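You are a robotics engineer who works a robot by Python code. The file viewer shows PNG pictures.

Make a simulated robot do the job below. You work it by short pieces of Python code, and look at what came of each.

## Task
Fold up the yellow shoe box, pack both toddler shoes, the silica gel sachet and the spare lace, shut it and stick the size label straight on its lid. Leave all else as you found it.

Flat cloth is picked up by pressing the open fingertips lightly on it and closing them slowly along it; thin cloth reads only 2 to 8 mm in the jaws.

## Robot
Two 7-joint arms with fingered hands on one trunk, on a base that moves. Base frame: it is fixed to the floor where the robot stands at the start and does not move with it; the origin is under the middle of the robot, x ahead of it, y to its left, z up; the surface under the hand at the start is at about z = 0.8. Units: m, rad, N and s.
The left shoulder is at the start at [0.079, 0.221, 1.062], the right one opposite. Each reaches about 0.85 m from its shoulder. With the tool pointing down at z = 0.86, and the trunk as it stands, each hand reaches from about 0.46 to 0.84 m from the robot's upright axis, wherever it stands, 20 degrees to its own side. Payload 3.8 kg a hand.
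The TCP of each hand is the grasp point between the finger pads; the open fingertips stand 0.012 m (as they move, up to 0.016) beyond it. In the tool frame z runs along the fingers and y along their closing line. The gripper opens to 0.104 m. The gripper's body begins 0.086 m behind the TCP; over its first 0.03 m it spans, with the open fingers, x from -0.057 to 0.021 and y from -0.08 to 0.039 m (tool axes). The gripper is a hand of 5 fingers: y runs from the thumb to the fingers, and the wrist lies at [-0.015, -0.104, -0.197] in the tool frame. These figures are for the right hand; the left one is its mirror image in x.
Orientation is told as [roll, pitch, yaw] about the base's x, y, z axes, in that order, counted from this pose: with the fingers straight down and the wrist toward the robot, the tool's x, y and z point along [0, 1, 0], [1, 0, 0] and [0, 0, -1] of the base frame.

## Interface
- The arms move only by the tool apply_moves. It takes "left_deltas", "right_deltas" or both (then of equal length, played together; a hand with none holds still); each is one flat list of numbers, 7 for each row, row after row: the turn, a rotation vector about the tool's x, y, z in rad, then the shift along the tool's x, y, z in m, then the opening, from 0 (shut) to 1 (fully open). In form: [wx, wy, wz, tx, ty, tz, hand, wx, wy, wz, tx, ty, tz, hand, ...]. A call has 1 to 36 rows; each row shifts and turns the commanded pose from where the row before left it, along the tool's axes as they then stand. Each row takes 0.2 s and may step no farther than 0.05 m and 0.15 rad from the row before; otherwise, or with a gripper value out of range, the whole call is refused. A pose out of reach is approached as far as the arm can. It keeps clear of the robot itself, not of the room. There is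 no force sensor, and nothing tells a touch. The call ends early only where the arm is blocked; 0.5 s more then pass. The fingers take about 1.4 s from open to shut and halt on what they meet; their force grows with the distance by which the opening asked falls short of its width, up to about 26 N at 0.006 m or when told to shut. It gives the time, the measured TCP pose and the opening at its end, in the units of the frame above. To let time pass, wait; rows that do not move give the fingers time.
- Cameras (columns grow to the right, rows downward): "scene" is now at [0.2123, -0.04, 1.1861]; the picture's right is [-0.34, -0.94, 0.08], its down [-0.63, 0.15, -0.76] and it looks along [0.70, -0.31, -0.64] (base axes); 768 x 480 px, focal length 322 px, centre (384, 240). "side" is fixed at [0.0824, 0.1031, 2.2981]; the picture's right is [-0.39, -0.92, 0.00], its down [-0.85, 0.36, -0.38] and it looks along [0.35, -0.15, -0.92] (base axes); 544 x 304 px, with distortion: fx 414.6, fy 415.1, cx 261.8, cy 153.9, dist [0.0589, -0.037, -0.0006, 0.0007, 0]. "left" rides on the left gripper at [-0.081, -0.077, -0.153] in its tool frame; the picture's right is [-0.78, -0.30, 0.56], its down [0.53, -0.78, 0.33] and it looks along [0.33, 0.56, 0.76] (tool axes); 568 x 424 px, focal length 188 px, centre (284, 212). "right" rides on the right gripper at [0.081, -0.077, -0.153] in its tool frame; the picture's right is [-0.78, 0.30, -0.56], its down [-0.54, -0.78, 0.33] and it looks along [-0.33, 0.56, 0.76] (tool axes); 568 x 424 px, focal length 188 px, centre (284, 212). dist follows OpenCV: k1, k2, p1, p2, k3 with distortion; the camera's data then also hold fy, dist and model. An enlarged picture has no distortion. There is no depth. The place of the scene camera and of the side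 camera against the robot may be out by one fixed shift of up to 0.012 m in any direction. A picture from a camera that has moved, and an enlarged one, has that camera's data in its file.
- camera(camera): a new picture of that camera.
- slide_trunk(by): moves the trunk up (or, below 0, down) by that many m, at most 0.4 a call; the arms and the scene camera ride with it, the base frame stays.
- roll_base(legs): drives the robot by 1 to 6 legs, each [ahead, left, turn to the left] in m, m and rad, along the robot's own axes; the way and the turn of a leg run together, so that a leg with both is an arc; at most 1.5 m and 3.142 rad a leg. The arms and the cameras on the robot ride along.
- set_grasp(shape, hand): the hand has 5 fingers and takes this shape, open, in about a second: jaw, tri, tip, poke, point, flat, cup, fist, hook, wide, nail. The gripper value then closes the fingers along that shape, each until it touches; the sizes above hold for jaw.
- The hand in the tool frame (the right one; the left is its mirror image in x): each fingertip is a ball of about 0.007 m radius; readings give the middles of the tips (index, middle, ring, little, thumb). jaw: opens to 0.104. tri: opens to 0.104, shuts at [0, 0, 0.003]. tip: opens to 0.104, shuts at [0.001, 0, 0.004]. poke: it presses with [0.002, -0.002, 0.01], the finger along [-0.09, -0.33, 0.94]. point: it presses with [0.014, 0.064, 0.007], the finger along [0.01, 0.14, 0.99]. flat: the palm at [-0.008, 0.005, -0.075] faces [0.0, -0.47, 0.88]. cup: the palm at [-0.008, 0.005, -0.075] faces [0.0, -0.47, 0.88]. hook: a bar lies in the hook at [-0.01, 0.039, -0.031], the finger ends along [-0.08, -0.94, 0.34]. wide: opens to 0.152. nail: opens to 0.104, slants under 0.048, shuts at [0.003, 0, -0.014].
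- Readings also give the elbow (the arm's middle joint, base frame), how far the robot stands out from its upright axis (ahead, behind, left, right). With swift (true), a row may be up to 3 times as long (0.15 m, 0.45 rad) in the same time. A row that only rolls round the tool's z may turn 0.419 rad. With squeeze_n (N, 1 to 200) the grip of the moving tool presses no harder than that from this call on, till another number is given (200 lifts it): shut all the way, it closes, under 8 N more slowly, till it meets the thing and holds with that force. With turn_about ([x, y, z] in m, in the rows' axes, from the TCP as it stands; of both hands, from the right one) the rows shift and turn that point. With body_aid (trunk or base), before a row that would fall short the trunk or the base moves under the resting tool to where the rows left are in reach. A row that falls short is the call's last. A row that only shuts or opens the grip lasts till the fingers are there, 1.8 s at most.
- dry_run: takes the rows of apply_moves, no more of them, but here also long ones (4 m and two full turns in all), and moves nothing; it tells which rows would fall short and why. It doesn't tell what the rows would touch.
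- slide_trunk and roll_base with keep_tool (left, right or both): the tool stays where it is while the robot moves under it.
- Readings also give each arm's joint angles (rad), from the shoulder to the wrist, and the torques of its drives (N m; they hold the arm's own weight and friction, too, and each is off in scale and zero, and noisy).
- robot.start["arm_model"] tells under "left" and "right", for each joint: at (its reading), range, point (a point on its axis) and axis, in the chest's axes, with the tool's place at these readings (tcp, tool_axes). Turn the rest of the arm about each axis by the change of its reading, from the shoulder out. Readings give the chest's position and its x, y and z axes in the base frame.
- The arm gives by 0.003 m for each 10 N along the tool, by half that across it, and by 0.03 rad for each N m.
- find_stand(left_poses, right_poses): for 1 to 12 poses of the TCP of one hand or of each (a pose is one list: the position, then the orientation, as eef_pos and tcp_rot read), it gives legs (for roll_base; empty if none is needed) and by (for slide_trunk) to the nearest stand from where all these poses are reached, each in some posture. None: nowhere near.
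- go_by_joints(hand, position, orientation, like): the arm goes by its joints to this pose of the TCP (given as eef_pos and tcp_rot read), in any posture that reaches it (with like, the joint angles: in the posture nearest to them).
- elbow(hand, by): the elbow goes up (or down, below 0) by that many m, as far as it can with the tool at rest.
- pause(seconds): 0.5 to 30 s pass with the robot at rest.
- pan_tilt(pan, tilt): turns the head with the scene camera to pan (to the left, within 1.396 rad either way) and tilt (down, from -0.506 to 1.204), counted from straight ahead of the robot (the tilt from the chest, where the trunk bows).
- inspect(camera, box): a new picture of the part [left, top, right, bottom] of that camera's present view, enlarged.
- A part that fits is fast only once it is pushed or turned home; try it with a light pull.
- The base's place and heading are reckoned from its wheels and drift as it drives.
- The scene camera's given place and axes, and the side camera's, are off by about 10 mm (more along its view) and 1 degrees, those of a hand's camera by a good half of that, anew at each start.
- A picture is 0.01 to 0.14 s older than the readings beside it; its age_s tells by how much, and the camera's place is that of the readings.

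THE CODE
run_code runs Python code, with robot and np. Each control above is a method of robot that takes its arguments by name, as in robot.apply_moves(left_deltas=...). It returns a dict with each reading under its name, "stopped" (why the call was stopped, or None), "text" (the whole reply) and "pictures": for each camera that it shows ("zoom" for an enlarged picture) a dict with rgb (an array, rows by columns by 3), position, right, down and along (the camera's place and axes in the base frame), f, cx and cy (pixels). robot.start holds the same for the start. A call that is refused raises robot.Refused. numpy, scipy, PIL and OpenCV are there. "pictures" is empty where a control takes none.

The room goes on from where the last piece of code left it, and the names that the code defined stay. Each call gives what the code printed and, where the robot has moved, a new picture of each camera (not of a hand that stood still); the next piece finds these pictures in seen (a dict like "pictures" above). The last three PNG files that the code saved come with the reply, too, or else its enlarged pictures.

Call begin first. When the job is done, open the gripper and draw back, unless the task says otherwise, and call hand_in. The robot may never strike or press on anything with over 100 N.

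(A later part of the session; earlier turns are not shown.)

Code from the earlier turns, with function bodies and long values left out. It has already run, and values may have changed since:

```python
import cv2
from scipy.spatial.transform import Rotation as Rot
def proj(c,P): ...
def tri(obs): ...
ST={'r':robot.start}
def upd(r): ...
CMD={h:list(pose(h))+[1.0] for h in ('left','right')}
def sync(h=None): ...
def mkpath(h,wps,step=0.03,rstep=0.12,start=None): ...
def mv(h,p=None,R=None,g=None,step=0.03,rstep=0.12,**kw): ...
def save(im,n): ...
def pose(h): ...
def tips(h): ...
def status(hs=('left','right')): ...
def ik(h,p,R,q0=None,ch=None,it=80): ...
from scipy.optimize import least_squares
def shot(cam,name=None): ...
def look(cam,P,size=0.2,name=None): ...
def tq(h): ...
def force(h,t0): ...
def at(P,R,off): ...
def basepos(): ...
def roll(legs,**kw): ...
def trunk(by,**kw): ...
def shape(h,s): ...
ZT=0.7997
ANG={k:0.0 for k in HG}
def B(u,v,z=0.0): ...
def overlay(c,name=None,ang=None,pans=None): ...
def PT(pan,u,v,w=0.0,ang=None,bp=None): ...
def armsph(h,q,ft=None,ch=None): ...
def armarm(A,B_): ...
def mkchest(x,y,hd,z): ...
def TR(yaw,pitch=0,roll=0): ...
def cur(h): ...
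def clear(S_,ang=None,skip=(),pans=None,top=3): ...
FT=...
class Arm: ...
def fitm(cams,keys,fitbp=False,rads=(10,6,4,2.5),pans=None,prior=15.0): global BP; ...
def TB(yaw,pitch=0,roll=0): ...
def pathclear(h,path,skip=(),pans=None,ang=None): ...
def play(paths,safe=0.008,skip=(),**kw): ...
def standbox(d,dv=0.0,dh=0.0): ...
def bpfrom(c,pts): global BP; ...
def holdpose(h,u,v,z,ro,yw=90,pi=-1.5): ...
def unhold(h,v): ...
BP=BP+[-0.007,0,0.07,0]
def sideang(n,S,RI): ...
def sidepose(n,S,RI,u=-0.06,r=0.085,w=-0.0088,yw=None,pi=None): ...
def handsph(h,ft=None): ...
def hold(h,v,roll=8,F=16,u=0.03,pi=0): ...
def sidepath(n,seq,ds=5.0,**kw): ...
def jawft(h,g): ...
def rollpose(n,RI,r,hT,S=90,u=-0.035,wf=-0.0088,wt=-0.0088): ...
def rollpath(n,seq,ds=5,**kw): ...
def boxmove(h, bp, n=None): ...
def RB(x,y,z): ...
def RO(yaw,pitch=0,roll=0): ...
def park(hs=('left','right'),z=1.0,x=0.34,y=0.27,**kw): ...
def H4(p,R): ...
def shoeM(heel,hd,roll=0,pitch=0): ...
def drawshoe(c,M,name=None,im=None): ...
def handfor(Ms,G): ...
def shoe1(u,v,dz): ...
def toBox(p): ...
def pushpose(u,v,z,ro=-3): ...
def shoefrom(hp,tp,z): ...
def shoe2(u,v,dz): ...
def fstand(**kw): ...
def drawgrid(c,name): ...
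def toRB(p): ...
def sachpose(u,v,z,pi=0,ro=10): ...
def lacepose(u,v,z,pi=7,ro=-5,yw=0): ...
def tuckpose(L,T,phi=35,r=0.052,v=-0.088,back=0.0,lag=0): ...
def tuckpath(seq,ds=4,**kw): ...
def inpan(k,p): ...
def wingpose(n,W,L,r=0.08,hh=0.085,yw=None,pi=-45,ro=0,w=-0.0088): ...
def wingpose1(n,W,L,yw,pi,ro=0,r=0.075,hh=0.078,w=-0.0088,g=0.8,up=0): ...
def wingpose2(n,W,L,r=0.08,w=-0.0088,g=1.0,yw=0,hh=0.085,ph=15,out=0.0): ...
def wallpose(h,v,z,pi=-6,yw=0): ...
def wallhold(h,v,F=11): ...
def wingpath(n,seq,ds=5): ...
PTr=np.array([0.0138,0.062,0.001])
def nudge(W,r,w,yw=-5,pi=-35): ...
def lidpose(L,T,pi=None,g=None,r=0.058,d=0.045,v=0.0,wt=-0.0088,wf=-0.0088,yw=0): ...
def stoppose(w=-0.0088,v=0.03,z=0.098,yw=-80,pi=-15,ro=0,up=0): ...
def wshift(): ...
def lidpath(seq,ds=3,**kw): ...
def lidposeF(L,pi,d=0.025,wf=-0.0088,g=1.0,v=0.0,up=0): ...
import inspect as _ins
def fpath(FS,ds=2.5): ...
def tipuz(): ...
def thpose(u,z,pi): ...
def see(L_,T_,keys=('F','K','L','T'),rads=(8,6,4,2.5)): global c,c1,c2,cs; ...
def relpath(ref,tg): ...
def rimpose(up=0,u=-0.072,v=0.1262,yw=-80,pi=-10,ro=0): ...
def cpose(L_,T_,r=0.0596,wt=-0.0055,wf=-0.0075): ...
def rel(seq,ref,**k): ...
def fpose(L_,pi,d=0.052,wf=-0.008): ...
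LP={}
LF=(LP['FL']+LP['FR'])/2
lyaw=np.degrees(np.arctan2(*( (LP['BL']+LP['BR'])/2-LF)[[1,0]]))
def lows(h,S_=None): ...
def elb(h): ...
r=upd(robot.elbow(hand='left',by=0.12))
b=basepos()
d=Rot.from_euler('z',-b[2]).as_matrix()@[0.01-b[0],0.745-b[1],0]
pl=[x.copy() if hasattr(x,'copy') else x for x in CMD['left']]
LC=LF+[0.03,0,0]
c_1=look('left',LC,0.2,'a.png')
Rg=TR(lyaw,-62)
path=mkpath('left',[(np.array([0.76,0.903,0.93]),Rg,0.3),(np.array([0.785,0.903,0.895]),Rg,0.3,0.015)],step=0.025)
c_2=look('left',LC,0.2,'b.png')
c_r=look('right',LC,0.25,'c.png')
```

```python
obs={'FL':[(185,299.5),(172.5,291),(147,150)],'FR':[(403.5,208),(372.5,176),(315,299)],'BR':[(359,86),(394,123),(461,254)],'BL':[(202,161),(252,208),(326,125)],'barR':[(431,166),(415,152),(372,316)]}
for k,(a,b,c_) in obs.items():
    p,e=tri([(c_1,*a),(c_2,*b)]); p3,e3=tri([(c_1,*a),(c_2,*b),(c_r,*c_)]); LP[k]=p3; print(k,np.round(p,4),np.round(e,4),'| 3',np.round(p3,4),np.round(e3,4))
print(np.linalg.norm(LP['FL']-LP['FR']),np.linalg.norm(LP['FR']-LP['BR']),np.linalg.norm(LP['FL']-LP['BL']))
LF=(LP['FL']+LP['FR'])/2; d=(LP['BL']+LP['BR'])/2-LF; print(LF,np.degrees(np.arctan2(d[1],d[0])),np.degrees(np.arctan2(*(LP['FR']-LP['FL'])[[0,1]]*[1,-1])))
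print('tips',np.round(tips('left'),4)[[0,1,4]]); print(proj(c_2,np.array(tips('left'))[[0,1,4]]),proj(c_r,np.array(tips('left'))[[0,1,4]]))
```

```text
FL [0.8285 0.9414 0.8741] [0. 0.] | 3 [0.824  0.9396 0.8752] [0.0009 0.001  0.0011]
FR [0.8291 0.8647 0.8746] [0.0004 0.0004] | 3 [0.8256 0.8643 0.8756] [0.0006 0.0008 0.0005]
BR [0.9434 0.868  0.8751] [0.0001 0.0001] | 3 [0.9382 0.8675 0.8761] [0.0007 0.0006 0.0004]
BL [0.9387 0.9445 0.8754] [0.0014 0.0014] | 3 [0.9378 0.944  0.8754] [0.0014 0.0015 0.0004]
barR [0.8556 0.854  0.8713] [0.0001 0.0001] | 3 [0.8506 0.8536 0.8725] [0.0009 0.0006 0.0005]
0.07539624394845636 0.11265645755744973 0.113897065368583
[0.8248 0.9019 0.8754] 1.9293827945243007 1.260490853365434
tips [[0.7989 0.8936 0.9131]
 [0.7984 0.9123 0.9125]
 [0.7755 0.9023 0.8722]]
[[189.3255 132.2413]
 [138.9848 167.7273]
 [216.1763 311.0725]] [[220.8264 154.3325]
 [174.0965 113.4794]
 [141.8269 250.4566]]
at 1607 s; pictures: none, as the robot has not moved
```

```python
lyaw=1.5; Rg=TR(lyaw,-62)
pg=np.array([0.8405,0.9030,0.8755])-Rg@[0,0,0.004]
path=mkpath('left',[(np.array([0.80,0.902,0.880]),Rg,0.25,0.01),(pg,Rg,0.2,0.008)])
print(pathclear('left',path))
play({'left':path}); upd(robot.pause(seconds=0.6)); status(['left'])
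print(elb('left'),lows('left')); print('tips',np.round(tips('left'),4)[[0,1,4]])
c_2=look('left',LF+[0.015,0,0],0.12,'b.png'); c_r=look('right',LF+[0.015,0,0],0.15,'c.png')
```

```text
((np.float64(0.03192729589750613), np.str_('w6'), 7), [44, 39, 34, 34, 33, 32, 32, 31])
left p [0.8366 0.9035 0.8772] rpy deg [ -0.1 -62.1   1.7] gap 0.0216 err mm [-0.4  0.6 -0.2] rerr 0.002 q [ 0.99  0.5  -1.07  0.89 -1.24 -0.68  2.31]
left p [0.8365 0.9035 0.8773] rpy deg [ -0.1 -62.2   1.9] gap 0.0223 err mm [-0.5  0.6 -0.1] rerr 0.006 q [ 0.99  0.5  -1.07  0.89 -1.24 -0.68  2.3 ]
[0.327 1.034 0.989] [(28, 'w6'), (42, 'w7'), (42, 'wrist'), (43, 'fore')]
tips [[0.8491 0.8945 0.8911]
 [0.8465 0.9125 0.8905]
 [0.8306 0.9031 0.8598]]
at 1609 s; pictures: scene, left, side, b.png, c.png
```

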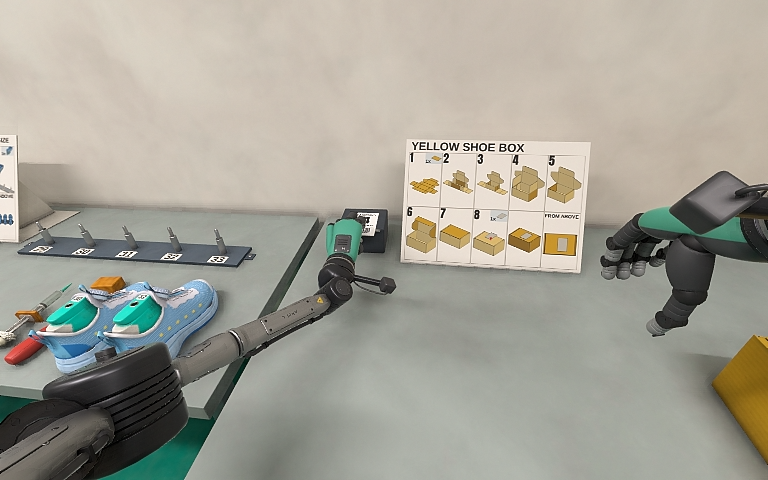

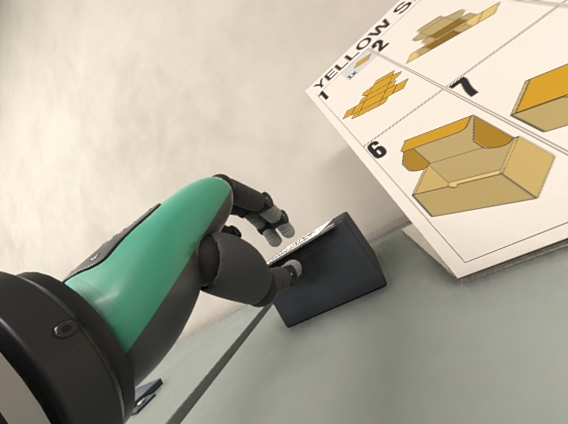

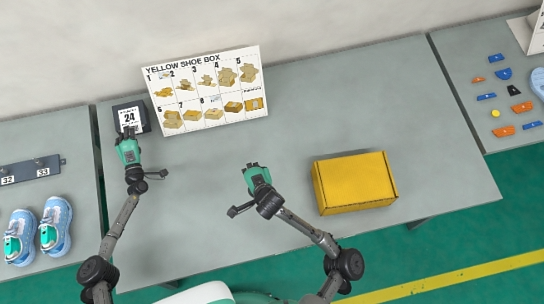

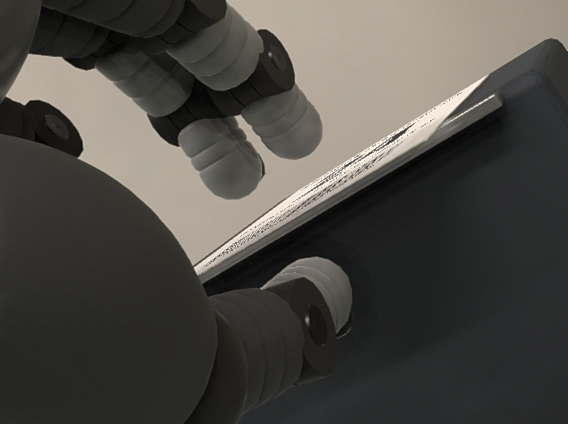

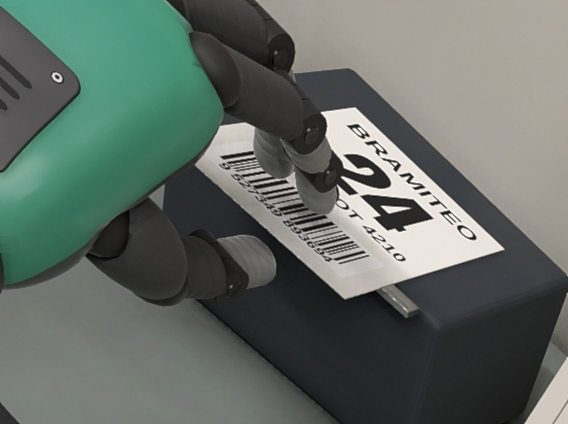

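```python
tl0=tq('left')
pg2=pg+[0.0025,0,0]
play({'left':[(pg2,Rg,0.1)]},safe=None); upd(robot.pause(seconds=0.6)); print('tips',np.round(tips('left'),4)[[0,1,4]])
play({'left':[(pg2,Rg,0.0)]},safe=None,squeeze_n=7); upd(robot.pause(seconds=1.0)); status(['left'])
print('tips',np.round(tips('left'),4)[[0,1,4]],force('left',tl0))
c_2=look('left',LF+[0.015,0,0],0.12,'b.png'); c_r=look('right',LF+[0.03,0,0],0.18,'c.png'); look('side',LF+[0.04,0,0],0.2,'a.png');
```

```text
left p [0.8393 0.9024 0.8785] rpy deg [ -0.2 -62.1   1.7] gap 0.0136 err mm [-0.2 -0.5  1.1] rerr 0.002 q [ 1.    0.49 -1.08  0.87 -1.25 -0.68  2.32]
tips [[0.8483 0.8939 0.8872]
 [0.8486 0.9123 0.8877]
 [0.8359 0.9024 0.8647]]
left p [0.8385 0.9034 0.8786] rpy deg [ -0.3 -62.2   1.8] gap 0.0 err mm [-1.   0.5  1.2] rerr 0.004 q [ 1.    0.49 -1.08  0.87 -1.25 -0.68  2.32]
left p [0.8384 0.9034 0.8784] rpy deg [ -0.3 -62.3   1.8] gap 0.0 err mm [-1.1  0.5  1. ] rerr 0.005 q [ 1.    0.49 -1.08  0.86 -1.26 -0.68  2.32]
tips [[0.8455 0.8957 0.8809]
 [0.8451 0.9119 0.882 ]
 [0.8371 0.9036 0.87  ]] [0.16   0.275  0.8766]
at 1612 s; pictures: scene, left, side, b.png, c.png, a.png
```

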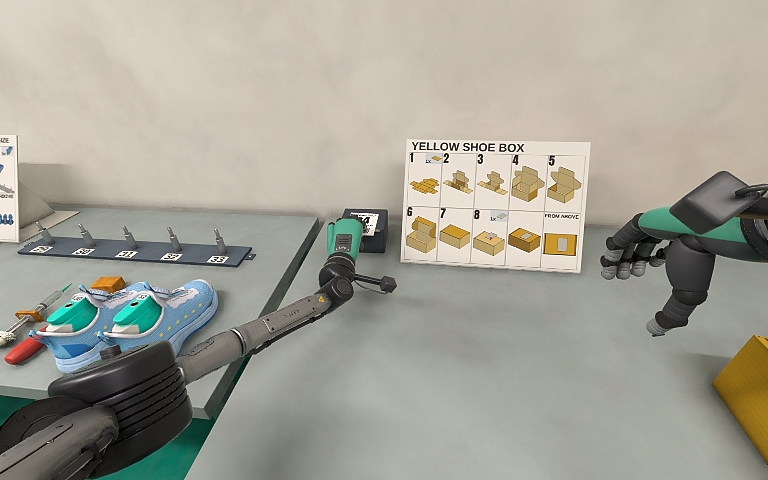

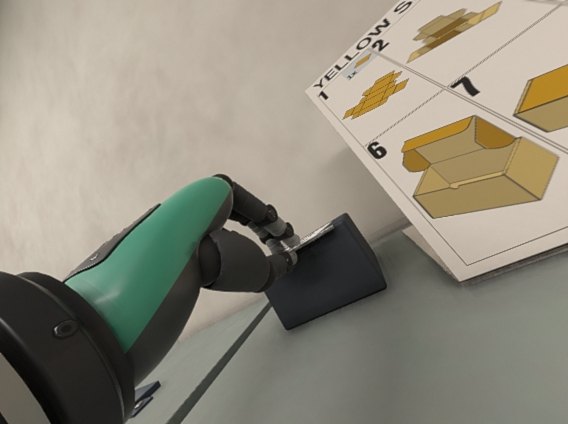

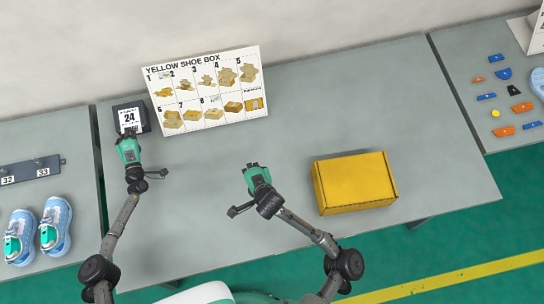

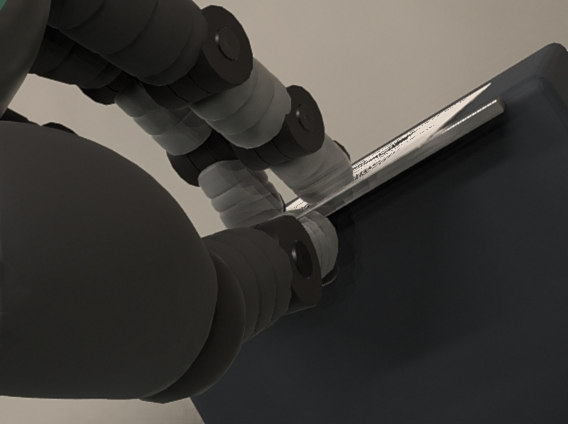

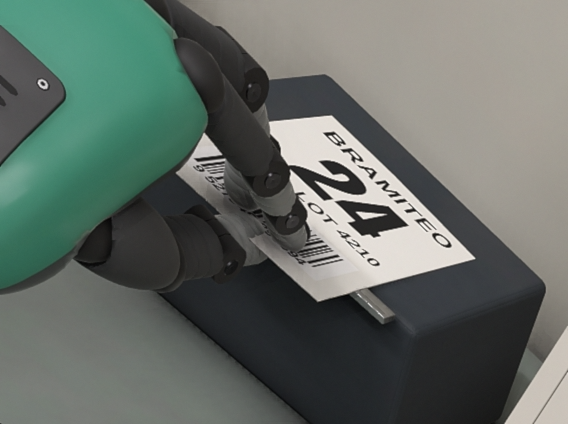

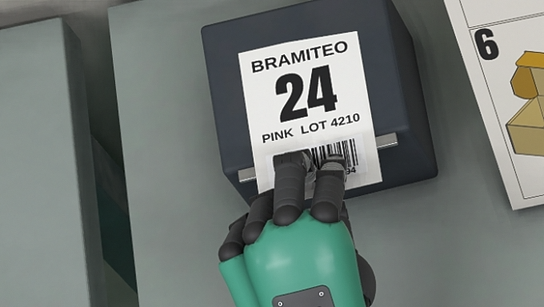

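```python
p=CMD['left'][0].copy()
for i in range(1,6):
    play({'left':[(p+np.array([-0.001,0,0.002])*i,Rg,0.0)]},safe=None,quiet=True)
    f=force('left',tl0); print(i,np.round(f,1),np.round((pose('left')[0]-CMD['left'][0])*1000,1),ST['r']['left_finger_gap'])
    if np.linalg.norm(f)>9: break
c_2=look('left',LF+[0.015,0,0],0.15,'b.png'); c_r=look('right',LF+[0.03,0,0],0.18,'c.png'); look('side',LF+[0.04,0,0],0.2,'a.png');
```

```text
1 [-0.3  0.2  0.9] [-0.7  0.6  1. ] 0.0
2 [-2.9  0.4  1.2] [-0.5 -0.8 -2. ] 0.0
3 [-1.6  0.5  1. ] [-0.3 -1.   0.3] 0.0
4 [ 0.1 -0.2  0.7] [-0.  -0.8  1. ] 0.0
5 [-3.   0.5  0.9] [-1.6 -0.4 -0.6] 0.0
at 1615 s; pictures: scene, left, side, b.png, c.png, a.png
```

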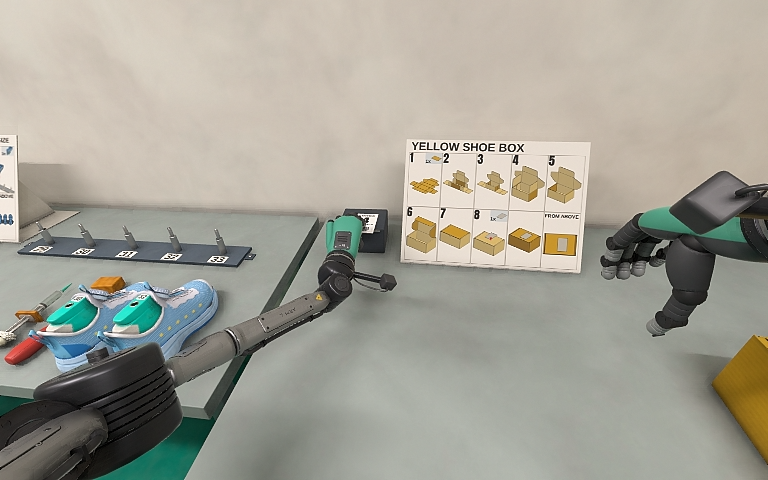

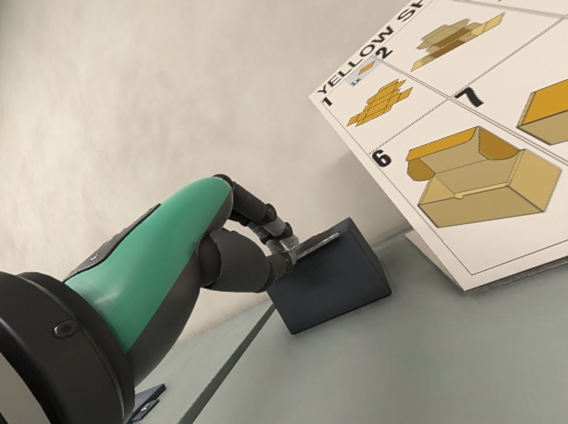

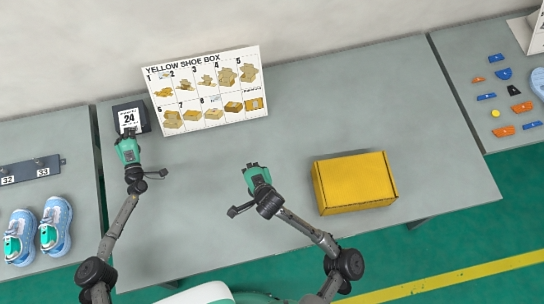

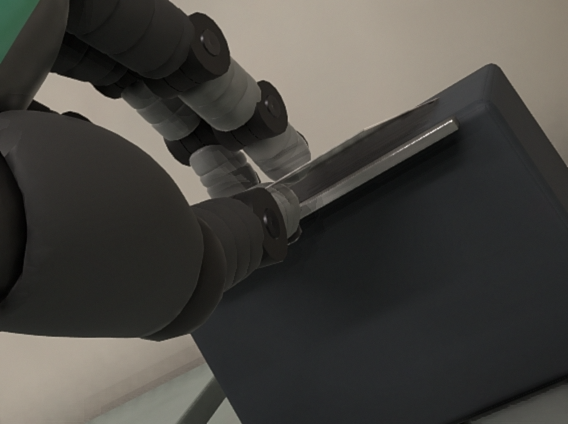

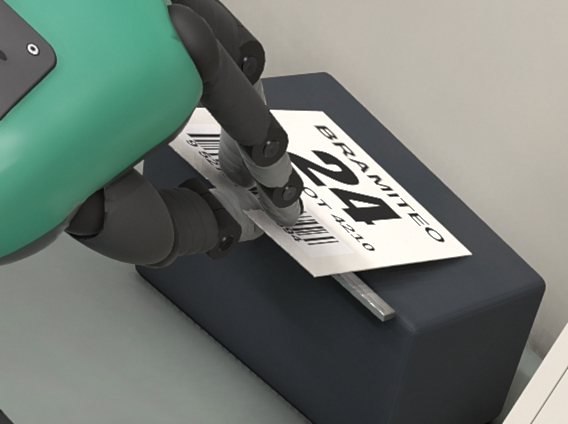

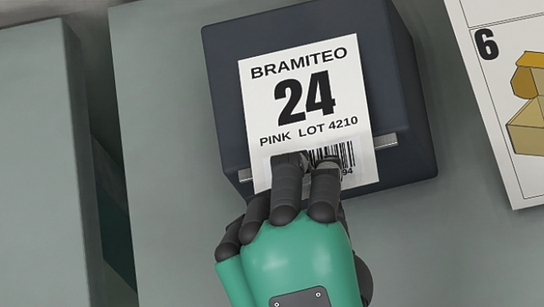

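```python
p=CMD['left'][0].copy()
path=mkpath('left',[(p+[-0.004,0,0.025],TR(lyaw,-67),0.0,0.005),(p+[-0.02,0,0.065],TR(lyaw,-74),0.0,0.008),(p+[-0.06,0,0.10],TR(lyaw,-78),0.0,0.012)],rstep=0.04)
print(pathclear('left',path))
play({'left':path}); upd(robot.pause(seconds=0.5))
print(elb('left'),lows('left'))
Pm=pose('left')[0]+pose('left')[1]@[0,0,0.04]
c_2=look('left',Pm,0.2,'b.png'); c_r=look('right',Pm,0.22,'c.png'); c_s=look('scene',Pm,0.25,'a.png');
```

```text
((np.float64(0.04283437713521247), np.str_('w6'), 0), [42, 43, 44, 45, 46, 47, 49, 51, 53, 56, 58, 60, 64, 68, 72, 76, 80])
left p [0.7751 0.9018 0.9869] rpy deg [ -1.  -77.9   2.3] gap 0.0 err mm [ 0.6 -1.1 -0.5] rerr 0.005 q [ 0.9   0.74 -1.03  1.38 -1.27 -0.92  2.18]
[0.297 1.099 0.994] [(77, 'w6'), (91, 'w7'), (91, 'wrist'), (92, 'fore')]
at 1620 s; pictures: scene, left, side, b.png, c.png, a.png
```

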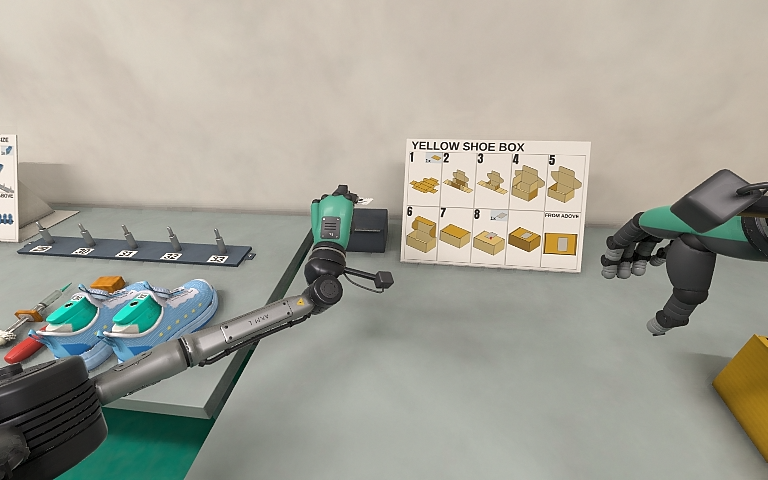

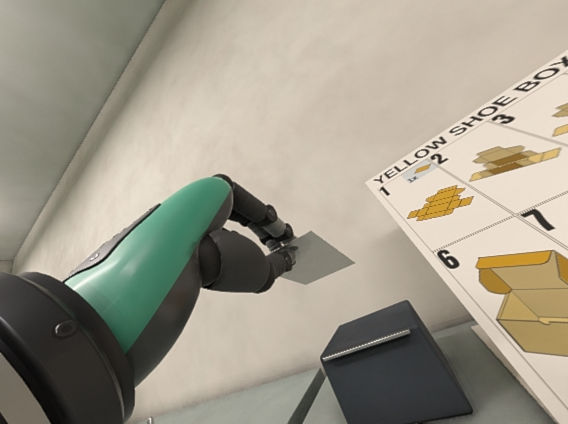

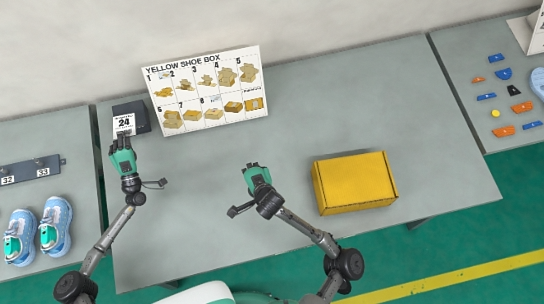

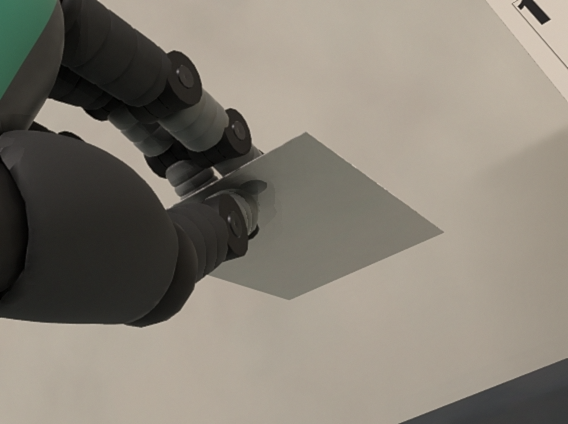

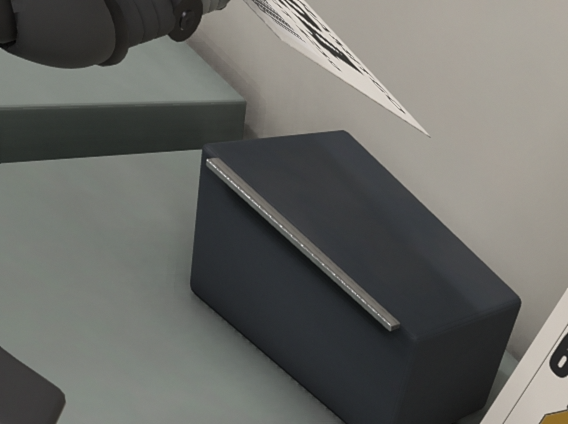

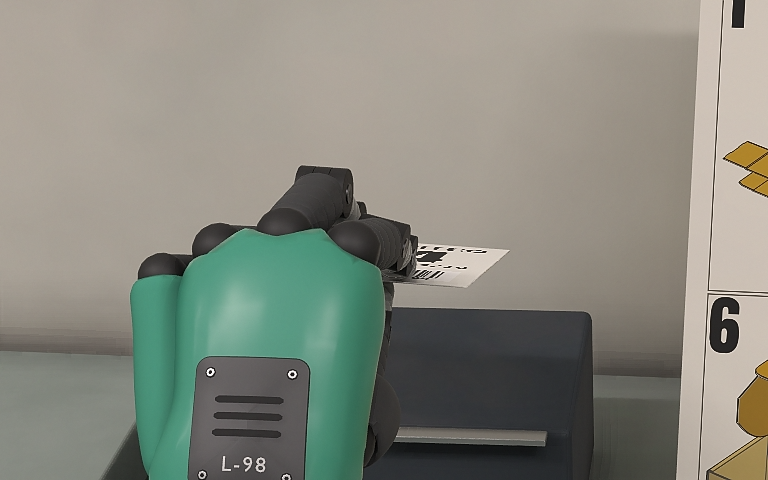

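```python
LW,LL=0.076,0.114
LCN={'FL':[-LL/2,LW/2,0],'FR':[-LL/2,-LW/2,0],'BR':[LL/2,-LW/2,0],'BL':[LL/2,LW/2,0]}
def fitlab(obs,x0=None,wgrip=1.0):
    P,R=pose('left'); M0=np.array([[0,1,0],[0,0,1],[1,0,0.]])  # label axes in tool frame (cols: x fwd,y left,z up)
    tp=np.array(ST['r']['left_fingertips']); gp=(tp[4]+(tp[0]+tp[1])/2)/2
    def un(x): return x[:3],Rot.from_rotvec(x[3:]).as_matrix()@M0
    def res(x):
        t,Q=un(x); r=[]
        for c,k,u,v,w in obs: r+=list((proj(c,P+R@(t+Q@LCN[k]))[0]-[u,v])*w*np.linalg.norm(c['position']-P)/c['f']*1000)
        r.append(wgrip*1000*((gp-t)@Q[:,2])); return r
    s=least_squares(res,np.r_[0,0,0.047,0,0,0] if x0 is None else x0); t,Q=un(s.x)
    print('res mm',np.round(s.fun,1)); print('t',np.round(t,4),'rot deg',np.round(np.degrees(s.x[3:]),2),'grip in label',np.round((gp-t)@Q,4)); return t,Q
lt,lQ=fitlab([(c_2,'FR',306.5,131.5,1),(c_2,'BR',444.5,232,1),(c_2,'BL',289,299.5,1),(c_r,'BR',431,136.5,0.5),(c_s,'BR',511,250,0.4),(c_s,'FR',467,287,0.4)])
print(np.round(ST['r']['left_fingertips'],4))
for s in handsph('left'):
    if s[2] in('th','th0'): print(np.round(s[0],3),s[1],s[2])
```

```text
res mm [-0.1 -0.3  0.4  0.6 -0.3 -0.2  0.8 -0.4 -0.3  0.1 -0.3 -0.1  0.4]
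t [ 0.0026 -0.0064  0.0468] rot deg [ 7.58 -0.38  4.15] grip in label [-0.0445 -0.0015  0.0004]
[[-0.0084  0.0039  0.0044]
 [ 0.0091  0.0051  0.0025]
 [ 0.0249 -0.0051 -0.0652]
 [ 0.037  -0.006  -0.0712]
 [ 0.0021 -0.005   0.0019]]
[-0.002 -0.042 -0.095] 0.016 th0
[-0.002 -0.039 -0.085] 0.016 th0
[-0.001 -0.036 -0.075] 0.016 th0
[-0.001 -0.032 -0.065] 0.016 th0
[-0.    -0.029 -0.056] 0.016 th0
[ 0.    -0.026 -0.046] 0.016 th0
[ 0.    -0.026 -0.046] 0.01 th
[ 0.    -0.023 -0.04 ] 0.01 th
[ 0.001 -0.021 -0.034] 0.01 th
[ 0.001 -0.018 -0.028] 0.01 th
[ 0.001 -0.015 -0.022] 0.01 th
[ 0.001 -0.013 -0.016] 0.01 th
[ 0.002 -0.01  -0.01 ] 0.01 th
[ 0.002 -0.008 -0.004] 0.01 th
[ 0.002 -0.005  0.002] 0.01 th
at 1620 s; pictures: none, as the robot has not moved
```

```python
ANG.update(L=91.0,K=90.5,T=89,F=90)
def lidz(u): return toBox(PT('L',0.2016+(0.0865-u),0,-0.0015))[2]
print(lidz(0.057),lidz(0),lidz(-0.057))
def labpose(incl,th_,up=0.0,du=0.0,dv=0.0,dyaw=0.0):
    # label with far edge on target, inclined by incl; hand pitched th_ (label pivots about grip if they differ)
    Rb=Rot.from_euler('z',BP[2]+np.radians(dyaw)).as_matrix()
    nat=90-th_+7.6
    Rn=Rb@Rot.from_euler('y',nat,degrees=True).as_matrix(); Rh=Rn@lQ.T
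    Rl=Rb@Rot.from_euler('y',incl,degrees=True).as_matrix()
    far=B(0.057+du,-0.020+dv,lidz(0.057)+0.0003+up)
    tp=np.array(ST['r']['left_fingertips']); gp=(tp[4]+(tp[0]+tp[1])/2)/2; gl=(gp-lt)@lQ
    G=far+Rl@(gl-[LL/2,0,0])
    return G-Rh@gp,Rh
def presspose(u,v,up=0.0,yw=50,pi=-15,ro=0): R=TB(yw,pi,ro); return at(B(u,v,lidz(u)+0.007+up),R,PTr),R
ftp=np.array(ST['r']['left_fingertips'])
print(FT.keys())
ptft=np.array(FT['point']) if 'point' in FT else None
qL=np.array(ST['r']['left_joint angles']); qR=np.array(ST['r']['right_joint angles'])
for d_,dv_,cz in [(0.68,-0.10,1.19),(0.64,-0.10,1.19),(0.64,-0.05,1.19),(0.68,-0.05,1.15),(0.64,0.0,1.19)]:
    b=B(-d_,dv_); ch=mkchest(b[0],b[1],np.degrees(BP[2]),cz); print('stand',d_,dv_,cz)
    for incl,th_ in [(25.6,72),(11,66)]:
        p,R=labpose(incl,th_); q,e=ik('left',p,R,qL,ch); SL=armsph('left',q,ftp,ch); print('  L',incl,'e%.0f'%(e*1000),np.round(q,2),clear(SL,top=4))
    for yw in (35,55):
        p,R=presspose(0.045,-0.02,0.002,yw=yw); q,e=ik('right',p,R,qR,ch); SR=armsph('right',q,ptft,ch); print('  R',yw,'e%.0f'%(e*1000),np.round(q,2),clear(SR,skip=('f0',),top=2),armarm(SR,SL))
```

```text
0.11732288335706714 0.11583079730351836 0.1143387112499697
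dict_keys(['flat', 'jaw', 'poke', 'point', 'nail6', 'nail4', 'jaw6'])
stand 0.68 -0.1 1.19
  L 25.6 e0 [ 0.76  0.48 -1.14  1.56 -1.23 -1.07  1.95] [('th0/F', 20), ('th0/L', 25), ('th0/T', 25), ('th/F', 26)]
  L 11 e0 [ 0.73  0.49 -1.14  1.6  -1.12 -1.05  1.87] [('th0/F', 4), ('th/F', 7), ('th0/L', 9), ('th0/T', 9)]
  R 35 e0 [ 1.09  0.16 -0.86  1.1   0.73 -0.84  0.04] [('th/L', 21), ('f2/L', 25)] ('cam/palm', 19)
  R 55 e0 [ 1.24  0.05 -0.74  0.65  1.26 -0.89 -0.77] [('th/L', 20), ('f2/L', 24)] ('th/f0', 42)
stand 0.64 -0.1 1.19
  L 25.6 e0 [ 0.69  0.54 -1.16  1.71 -1.23 -1.13  1.89] [('th0/F', 20), ('th0/L', 24), ('th0/T', 24), ('th/F', 26)]
  L 11 e0 [ 0.66  0.56 -1.16  1.75 -1.14 -1.12  1.83] [('th0/F', 4), ('th/F', 7), ('th0/L', 9), ('th0/T', 9)]
  R 35 e0 [ 1.    0.25 -0.87  1.34  0.65 -0.91  0.17] [('th/L', 21), ('f2/L', 25)] ('cam/palm', 19)
  R 55 e0 [ 1.1   0.2  -0.8   1.04  1.17 -0.92 -0.54] [('th/L', 20), ('f2/L', 24)] ('th/f0', 42)
stand 0.64 -0.05 1.19
  L 25.6 e0 [ 0.72  0.4  -1.19  1.62 -1.25 -1.17  1.84] [('th0/F', 20), ('th0/L', 24), ('th0/T', 24), ('th/F', 26)]
  L 11 e0 [ 0.69  0.41 -1.19  1.66 -1.15 -1.16  1.78] [('th0/F', 4), ('th/F', 7), ('th0/T', 9), ('th0/L', 9)]
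  R 35 e0 [ 0.95  0.35 -0.8   1.41  0.73 -0.92  0.09] [('th/L', 21), ('f2/L', 25)] ('cam/palm', 19)
  R 55 e0 [ 1.06  0.3  -0.74  1.1   1.23 -0.96 -0.61] [('th/L', 20), ('f2/L', 24)] ('th/f0', 42)
stand 0.68 -0.05 1.15
  L 25.6 e0 [ 0.83  0.38 -1.13  1.63 -1.16 -1.11  1.76] [('th0/F', 20), ('th0/L', 24), ('th0/T', 24), ('th/F', 26)]
  L 11 e0 [ 0.8   0.39 -1.12  1.67 -1.06 -1.11  1.69] [('th0/F', 4), ('th/F', 7), ('th0/L', 9), ('th0/T', 9)]
  R 35 e0 [ 1.1   0.3  -0.77  1.31  0.78 -0.97  0.03] [('th/L', 21), ('f2/L', 25)] ('cam/palm', 19)
  R 55 e0 [ 1.23  0.22 -0.69  0.94  1.23 -1.03 -0.66] [('th/L', 20), ('f2/L', 24)] ('th/f0', 42)
stand 0.64 0.0 1.19
  L 25.6 e0 [ 0.74  0.25 -1.22  1.51 -1.27 -1.2   1.81] [('th0/F', 20), ('th0/L', 24), ('th0/T', 24), ('th/F', 26)]
  L 11 e0 [ 0.71  0.26 -1.22  1.55 -1.17 -1.19  1.75] [('th0/F', 4), ('th/F', 7), ('th0/L', 9), ('th0/T', 9)]
  R 35 e0 [ 0.91  0.45 -0.73  1.46  0.82 -0.92 -0.01] [('th/L', 21), ('f2/L', 25)] ('cam/palm', 19)
  R 55 e0 [ 1.03  0.38 -0.68  1.12  1.29 -1.01 -0.69] [('th/L', 20), ('f2/L', 24)] ('th/f0', 42)
at 1620 s; pictures: none, as the robot has not moved
```

```python
p,R,g=CMD['left']
play({'left':mkpath('left',[(np.array([0.74,0.89,1.04]),TR(0,-74),0.0)],step=0.02,rstep=0.05)})
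r=roll([[-0.20,0.0,0.0]]); CMD['left'][2]=0.0
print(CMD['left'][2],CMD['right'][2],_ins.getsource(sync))
trunk(0.03); CMD['left'][2]=0.0
shape('right','point')
status(); print(elb('left'),lows('left'),elb('right'),lows('right'))
```

```text
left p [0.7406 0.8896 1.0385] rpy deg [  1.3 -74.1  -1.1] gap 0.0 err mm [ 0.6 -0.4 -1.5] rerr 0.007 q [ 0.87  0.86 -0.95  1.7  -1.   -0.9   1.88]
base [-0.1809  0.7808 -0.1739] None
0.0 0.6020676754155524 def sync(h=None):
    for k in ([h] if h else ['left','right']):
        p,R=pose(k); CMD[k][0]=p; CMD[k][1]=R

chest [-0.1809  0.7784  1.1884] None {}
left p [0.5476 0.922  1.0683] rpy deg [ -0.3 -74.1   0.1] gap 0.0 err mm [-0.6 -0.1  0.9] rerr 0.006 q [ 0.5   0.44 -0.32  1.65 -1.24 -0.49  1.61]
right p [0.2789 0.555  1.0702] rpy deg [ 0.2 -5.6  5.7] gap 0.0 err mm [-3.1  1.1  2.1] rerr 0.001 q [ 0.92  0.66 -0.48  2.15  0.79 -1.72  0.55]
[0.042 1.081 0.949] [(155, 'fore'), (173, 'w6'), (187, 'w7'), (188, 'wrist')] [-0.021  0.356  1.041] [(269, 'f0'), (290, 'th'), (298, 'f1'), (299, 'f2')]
at 1626 s; pictures: scene, right, left, side
```

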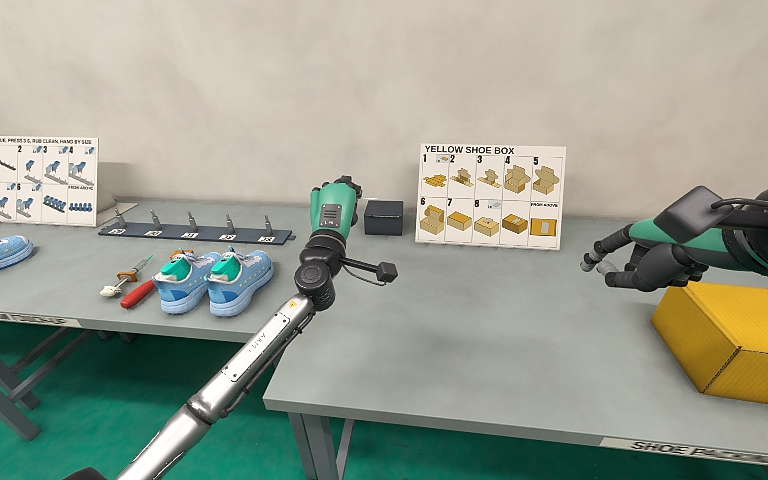

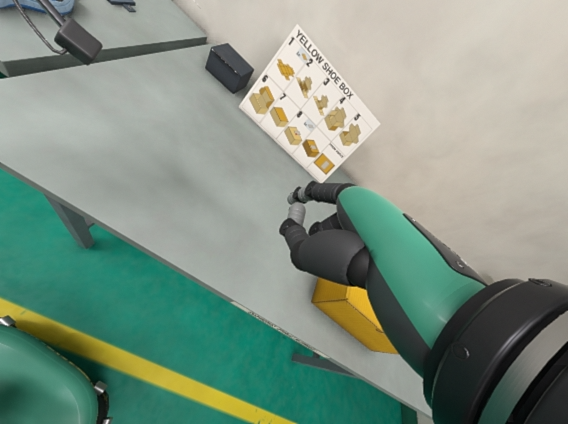

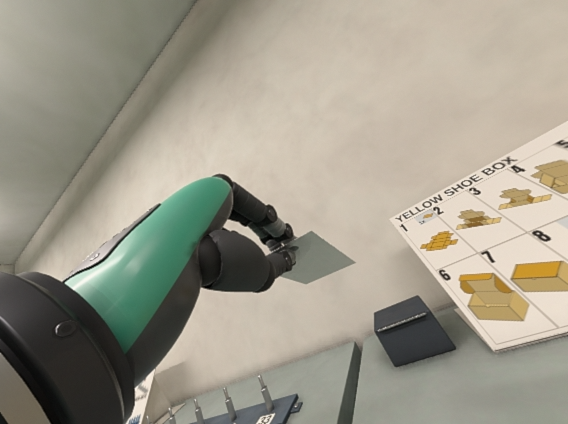

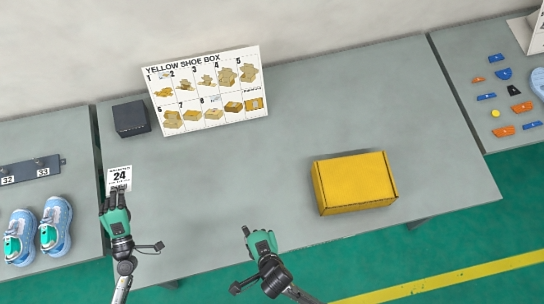

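```python
r=upd(robot.elbow(hand='left',by=0.08)); print(elb('left'))
standbox(0.63,-0.06)
upd(robot.pan_tilt(pan=0.08,tilt=0.6))
status(); print(elb('left'),lows('left'),elb('right'),lows('right'))
cs=[shot('scene'),shot('right')]
overlay(cs[0],'a.png',pans=['L','F','Sl','Sr'])
```

```text
[0.083 1.155 1.028]
base [-0.1841  0.1435 -0.0829] None
left p [0.5296 0.3601 1.0683] rpy deg [ -0.3 -74.1   5.6] gap 0.0 err mm [ 0.1  0.5 -0.1] rerr 0.001 q [ 0.8   0.81 -0.87  1.65 -1.03 -0.85  1.87]
right p [ 0.2974 -0.0302  1.0703] rpy deg [ 0.1 -5.6 11. ] gap 0.0 err mm [-1.3  0.9 -0.2] rerr 0.002 q [ 0.92  0.65 -0.48  2.15  0.79 -1.72  0.55]
[0.044 0.548 1.028] [(173, 'w6'), (185, 'fore'), (187, 'w7'), (188, 'wrist')] [ 0.018 -0.257  1.04 ] [(269, 'f0'), (290, 'th'), (298, 'f1'), (299, 'f2')]
at 1633 s; pictures: scene, right, left, side, a.png
```

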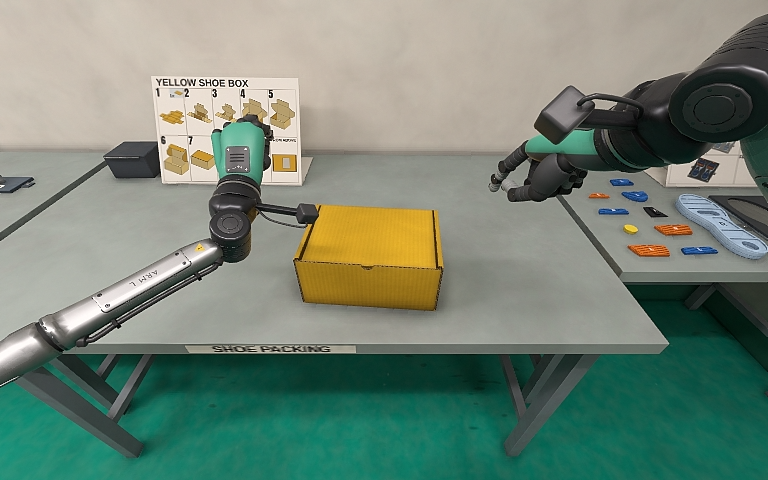

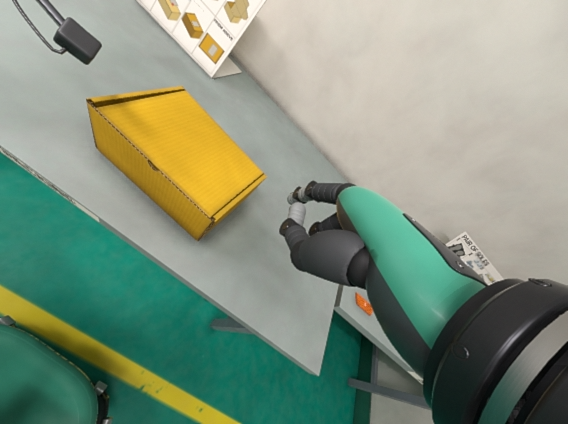

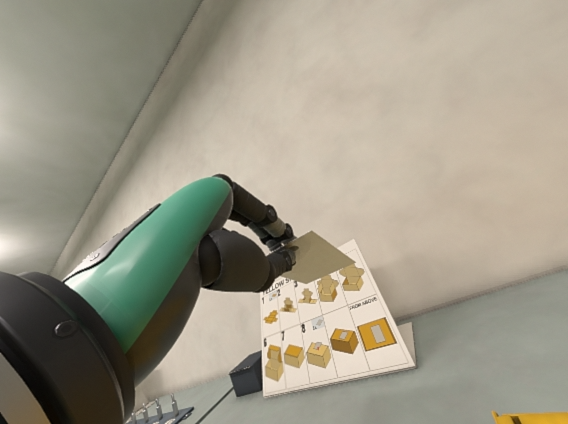

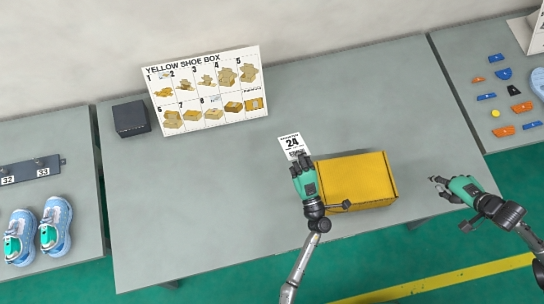

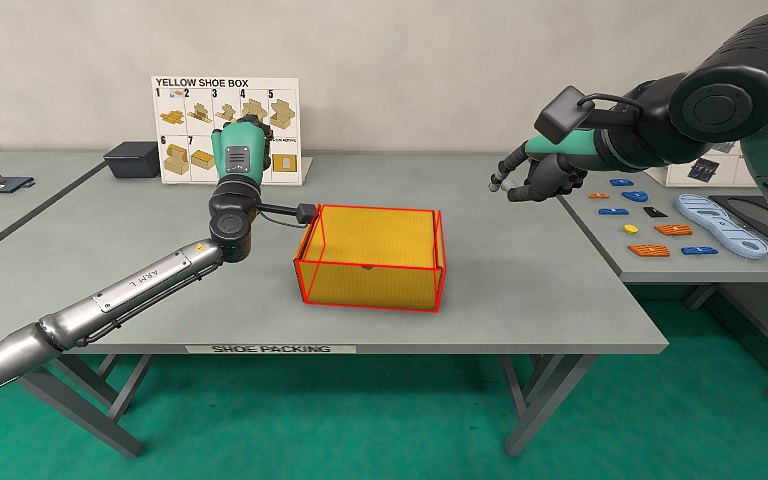

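```python
CMD['right'][2]=0.0
p,R=presspose(0.045,-0.11,0.05,yw=60)
path=mkpath('right',[(np.array([0.38,-0.04,1.05]),TB(35,-15),0.0),(p,R,0.0)],step=0.03)
print(pathclear('right',path))
play({'right':path}); upd(robot.pause(seconds=0.5))
print(np.round(ST['r']['right_fingertips'],4),PTr)
cs=[shot('scene'),shot('right')]
fitm(cs,['F','K','L'],True,(8,6,4,2.5))
c1=look('scene',B(0,0,0.1),0.4); c2=look('right',B(0,0,0.115),0.4)
fitm(cs+[c1,c2],['F','K','L'],True,(5,3))
overlay(c1,'a.png',pans=['L','F','Rl','Rr']); overlay(c2,'b.png',pans=['L','F','Rl','Rr']);
```

```text
((np.float64(0.05059828255851572), np.str_('f0'), 8), [153, 150, 146, 143, 123, 104, 85, 67, 50])
right p [ 0.4624 -0.0094  0.9578] rpy deg [  0.1 -15.   55.6] gap 0.0 err mm [-1.8 -0.5 -0.8] rerr 0.004 q [ 1.06  0.37 -0.52  1.12  1.3  -1.22 -0.79]
[[ 0.0144  0.0628 -0.0001]
 [-0.0098 -0.0072 -0.0579]
 [-0.0252 -0.0102 -0.0625]
 [-0.0379 -0.01   -0.0669]
 [ 0.0179  0.0295 -0.0266]] [0.0138 0.062  0.001 ]
{'F': '88.8±0.1', 'K': '90.6±0.1', 'L': '91.3±0.2'} BP [ 0.4534  0.164  -0.0781] n 1026 med 0.19
{'F': '88.7±0.1', 'K': '90.6±0.0', 'L': '91.6±0.1'} BP [ 0.4535  0.1647 -0.0781] n 1807 med 0.26
at 1635 s; pictures: scene, right, side, a.png, b.png
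```

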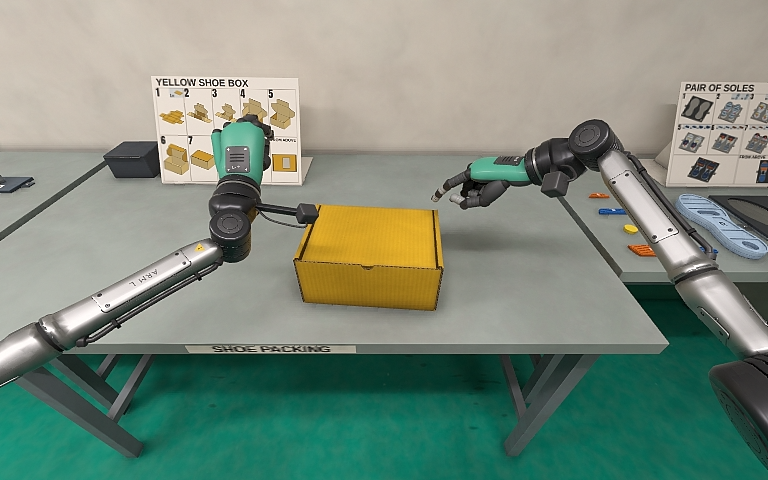

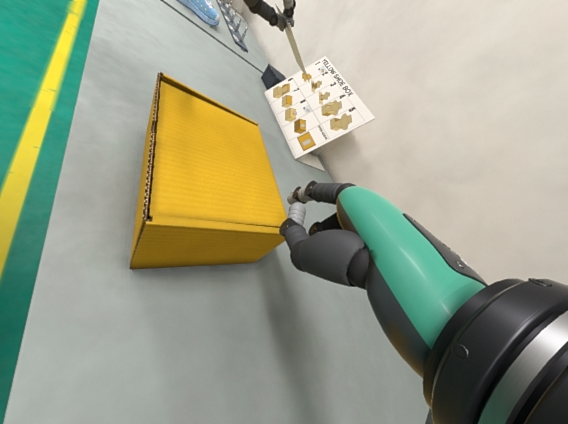

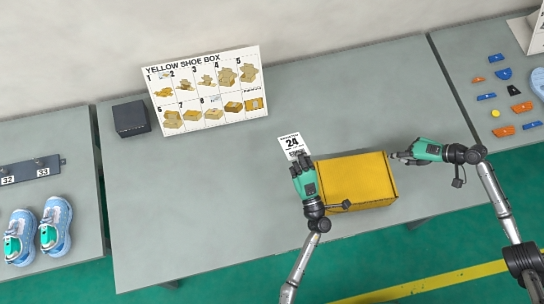

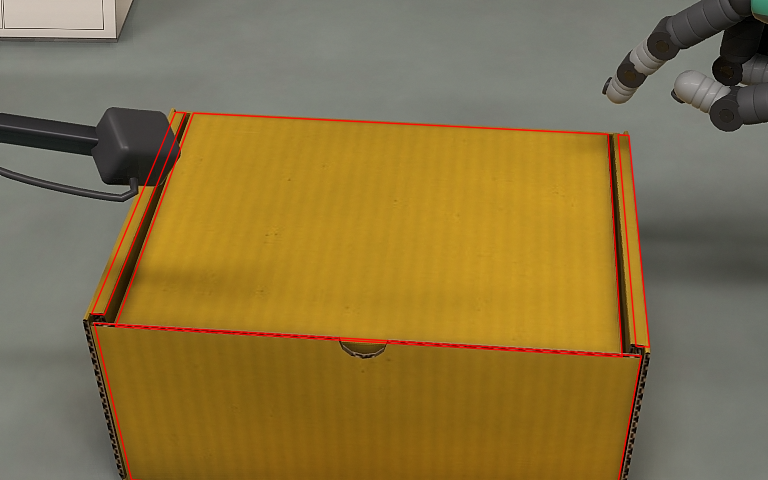

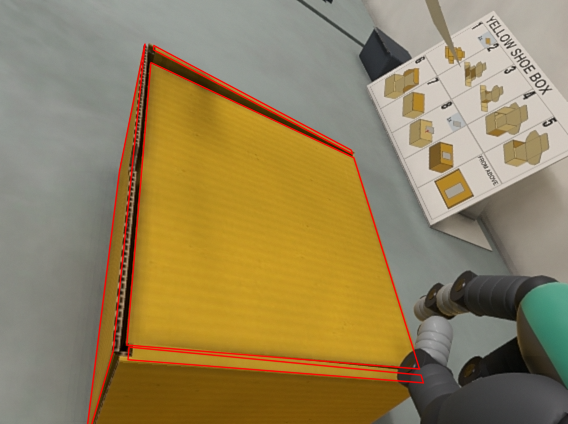

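```python
p1,R1=labpose(25.6,72,up=0.085); p2,R2=labpose(25.6,72,up=0.015)
path=mkpath('left',[(p1,R1,0.0),(p2,R2,0.0,0.012)],step=0.025,rstep=0.06)
print(pathclear('left',path)); q=np.array(ST['r']['left_joint angles'])
for p,R,g in path: q,e=ik('left',p,R,q)
print(np.round(q,2),armarm(armsph('left',q),cur('right')))
play({'left':path}); upd(robot.pause(seconds=0.5)); print(elb('left'),lows('left'))
def labpts(): 
    P,R=pose('left'); return {k:P+R@(lt+lQ@v) for k,v in LCN.items()}
def labov(c,name,pts=None):
    im=overlay(c,None,pans=['L']); W=np.array(list((pts or labpts()).values()))
    for u,v in proj(c,W): cv2.circle(im,(int(round((u-.5)*16)),int(round((v-.5)*16))),5*16,(0,0,255),1,cv2.LINE_AA,4)
    save(im,name)
Pm=B(0.0,-0.02,0.14)
c_l=look('left',Pm+[0.02,0,0],0.25); c_r=look('right',Pm,0.22); c_s=look('scene',Pm,0.3)
labov(c_l,'a.png'); labov(c_r,'b.png'); labov(c_s,'c.png')
for c in (c_l,c_r,c_s): print(np.round(proj(c,np.array(list(labpts().values()))),1).tolist())
```

```text
((np.float64(0.03446574440610823), np.str_('th0'), 15), [83, 85, 91, 94, 97, 101, 105, 108, 106, 104, 92, 81, 69, 57, 46, 34])
[ 0.66  0.45 -1.12  1.72 -1.24 -1.13  1.79] ('f0/f0', 92)
left p [0.4145 0.1449 0.9775] rpy deg [-12.4 -71.7   9.2] gap 0.0 err mm [-0.6 -0.1  0.2] rerr 0.004 q [ 0.65  0.44 -1.12  1.72 -1.25 -1.13  1.79]
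[0.037 0.454 0.956] [(120, 'w7'), (120, 'wrist'), (147, 'palm'), (151, 'th0')]
[[96.8, 183.2], [267.7, 90.7], [387.7, 179.4], [254.2, 235.1]]
[[199.4, -4.3], [221.0, 141.9], [411.3, 334.0], [374.6, 211.0]]
[[271.5, 220.7], [486.0, 231.6], [486.2, 180.6], [307.9, 171.8]]
at 1640 s; pictures: scene, left, side, a.png, b.png, c.png
```

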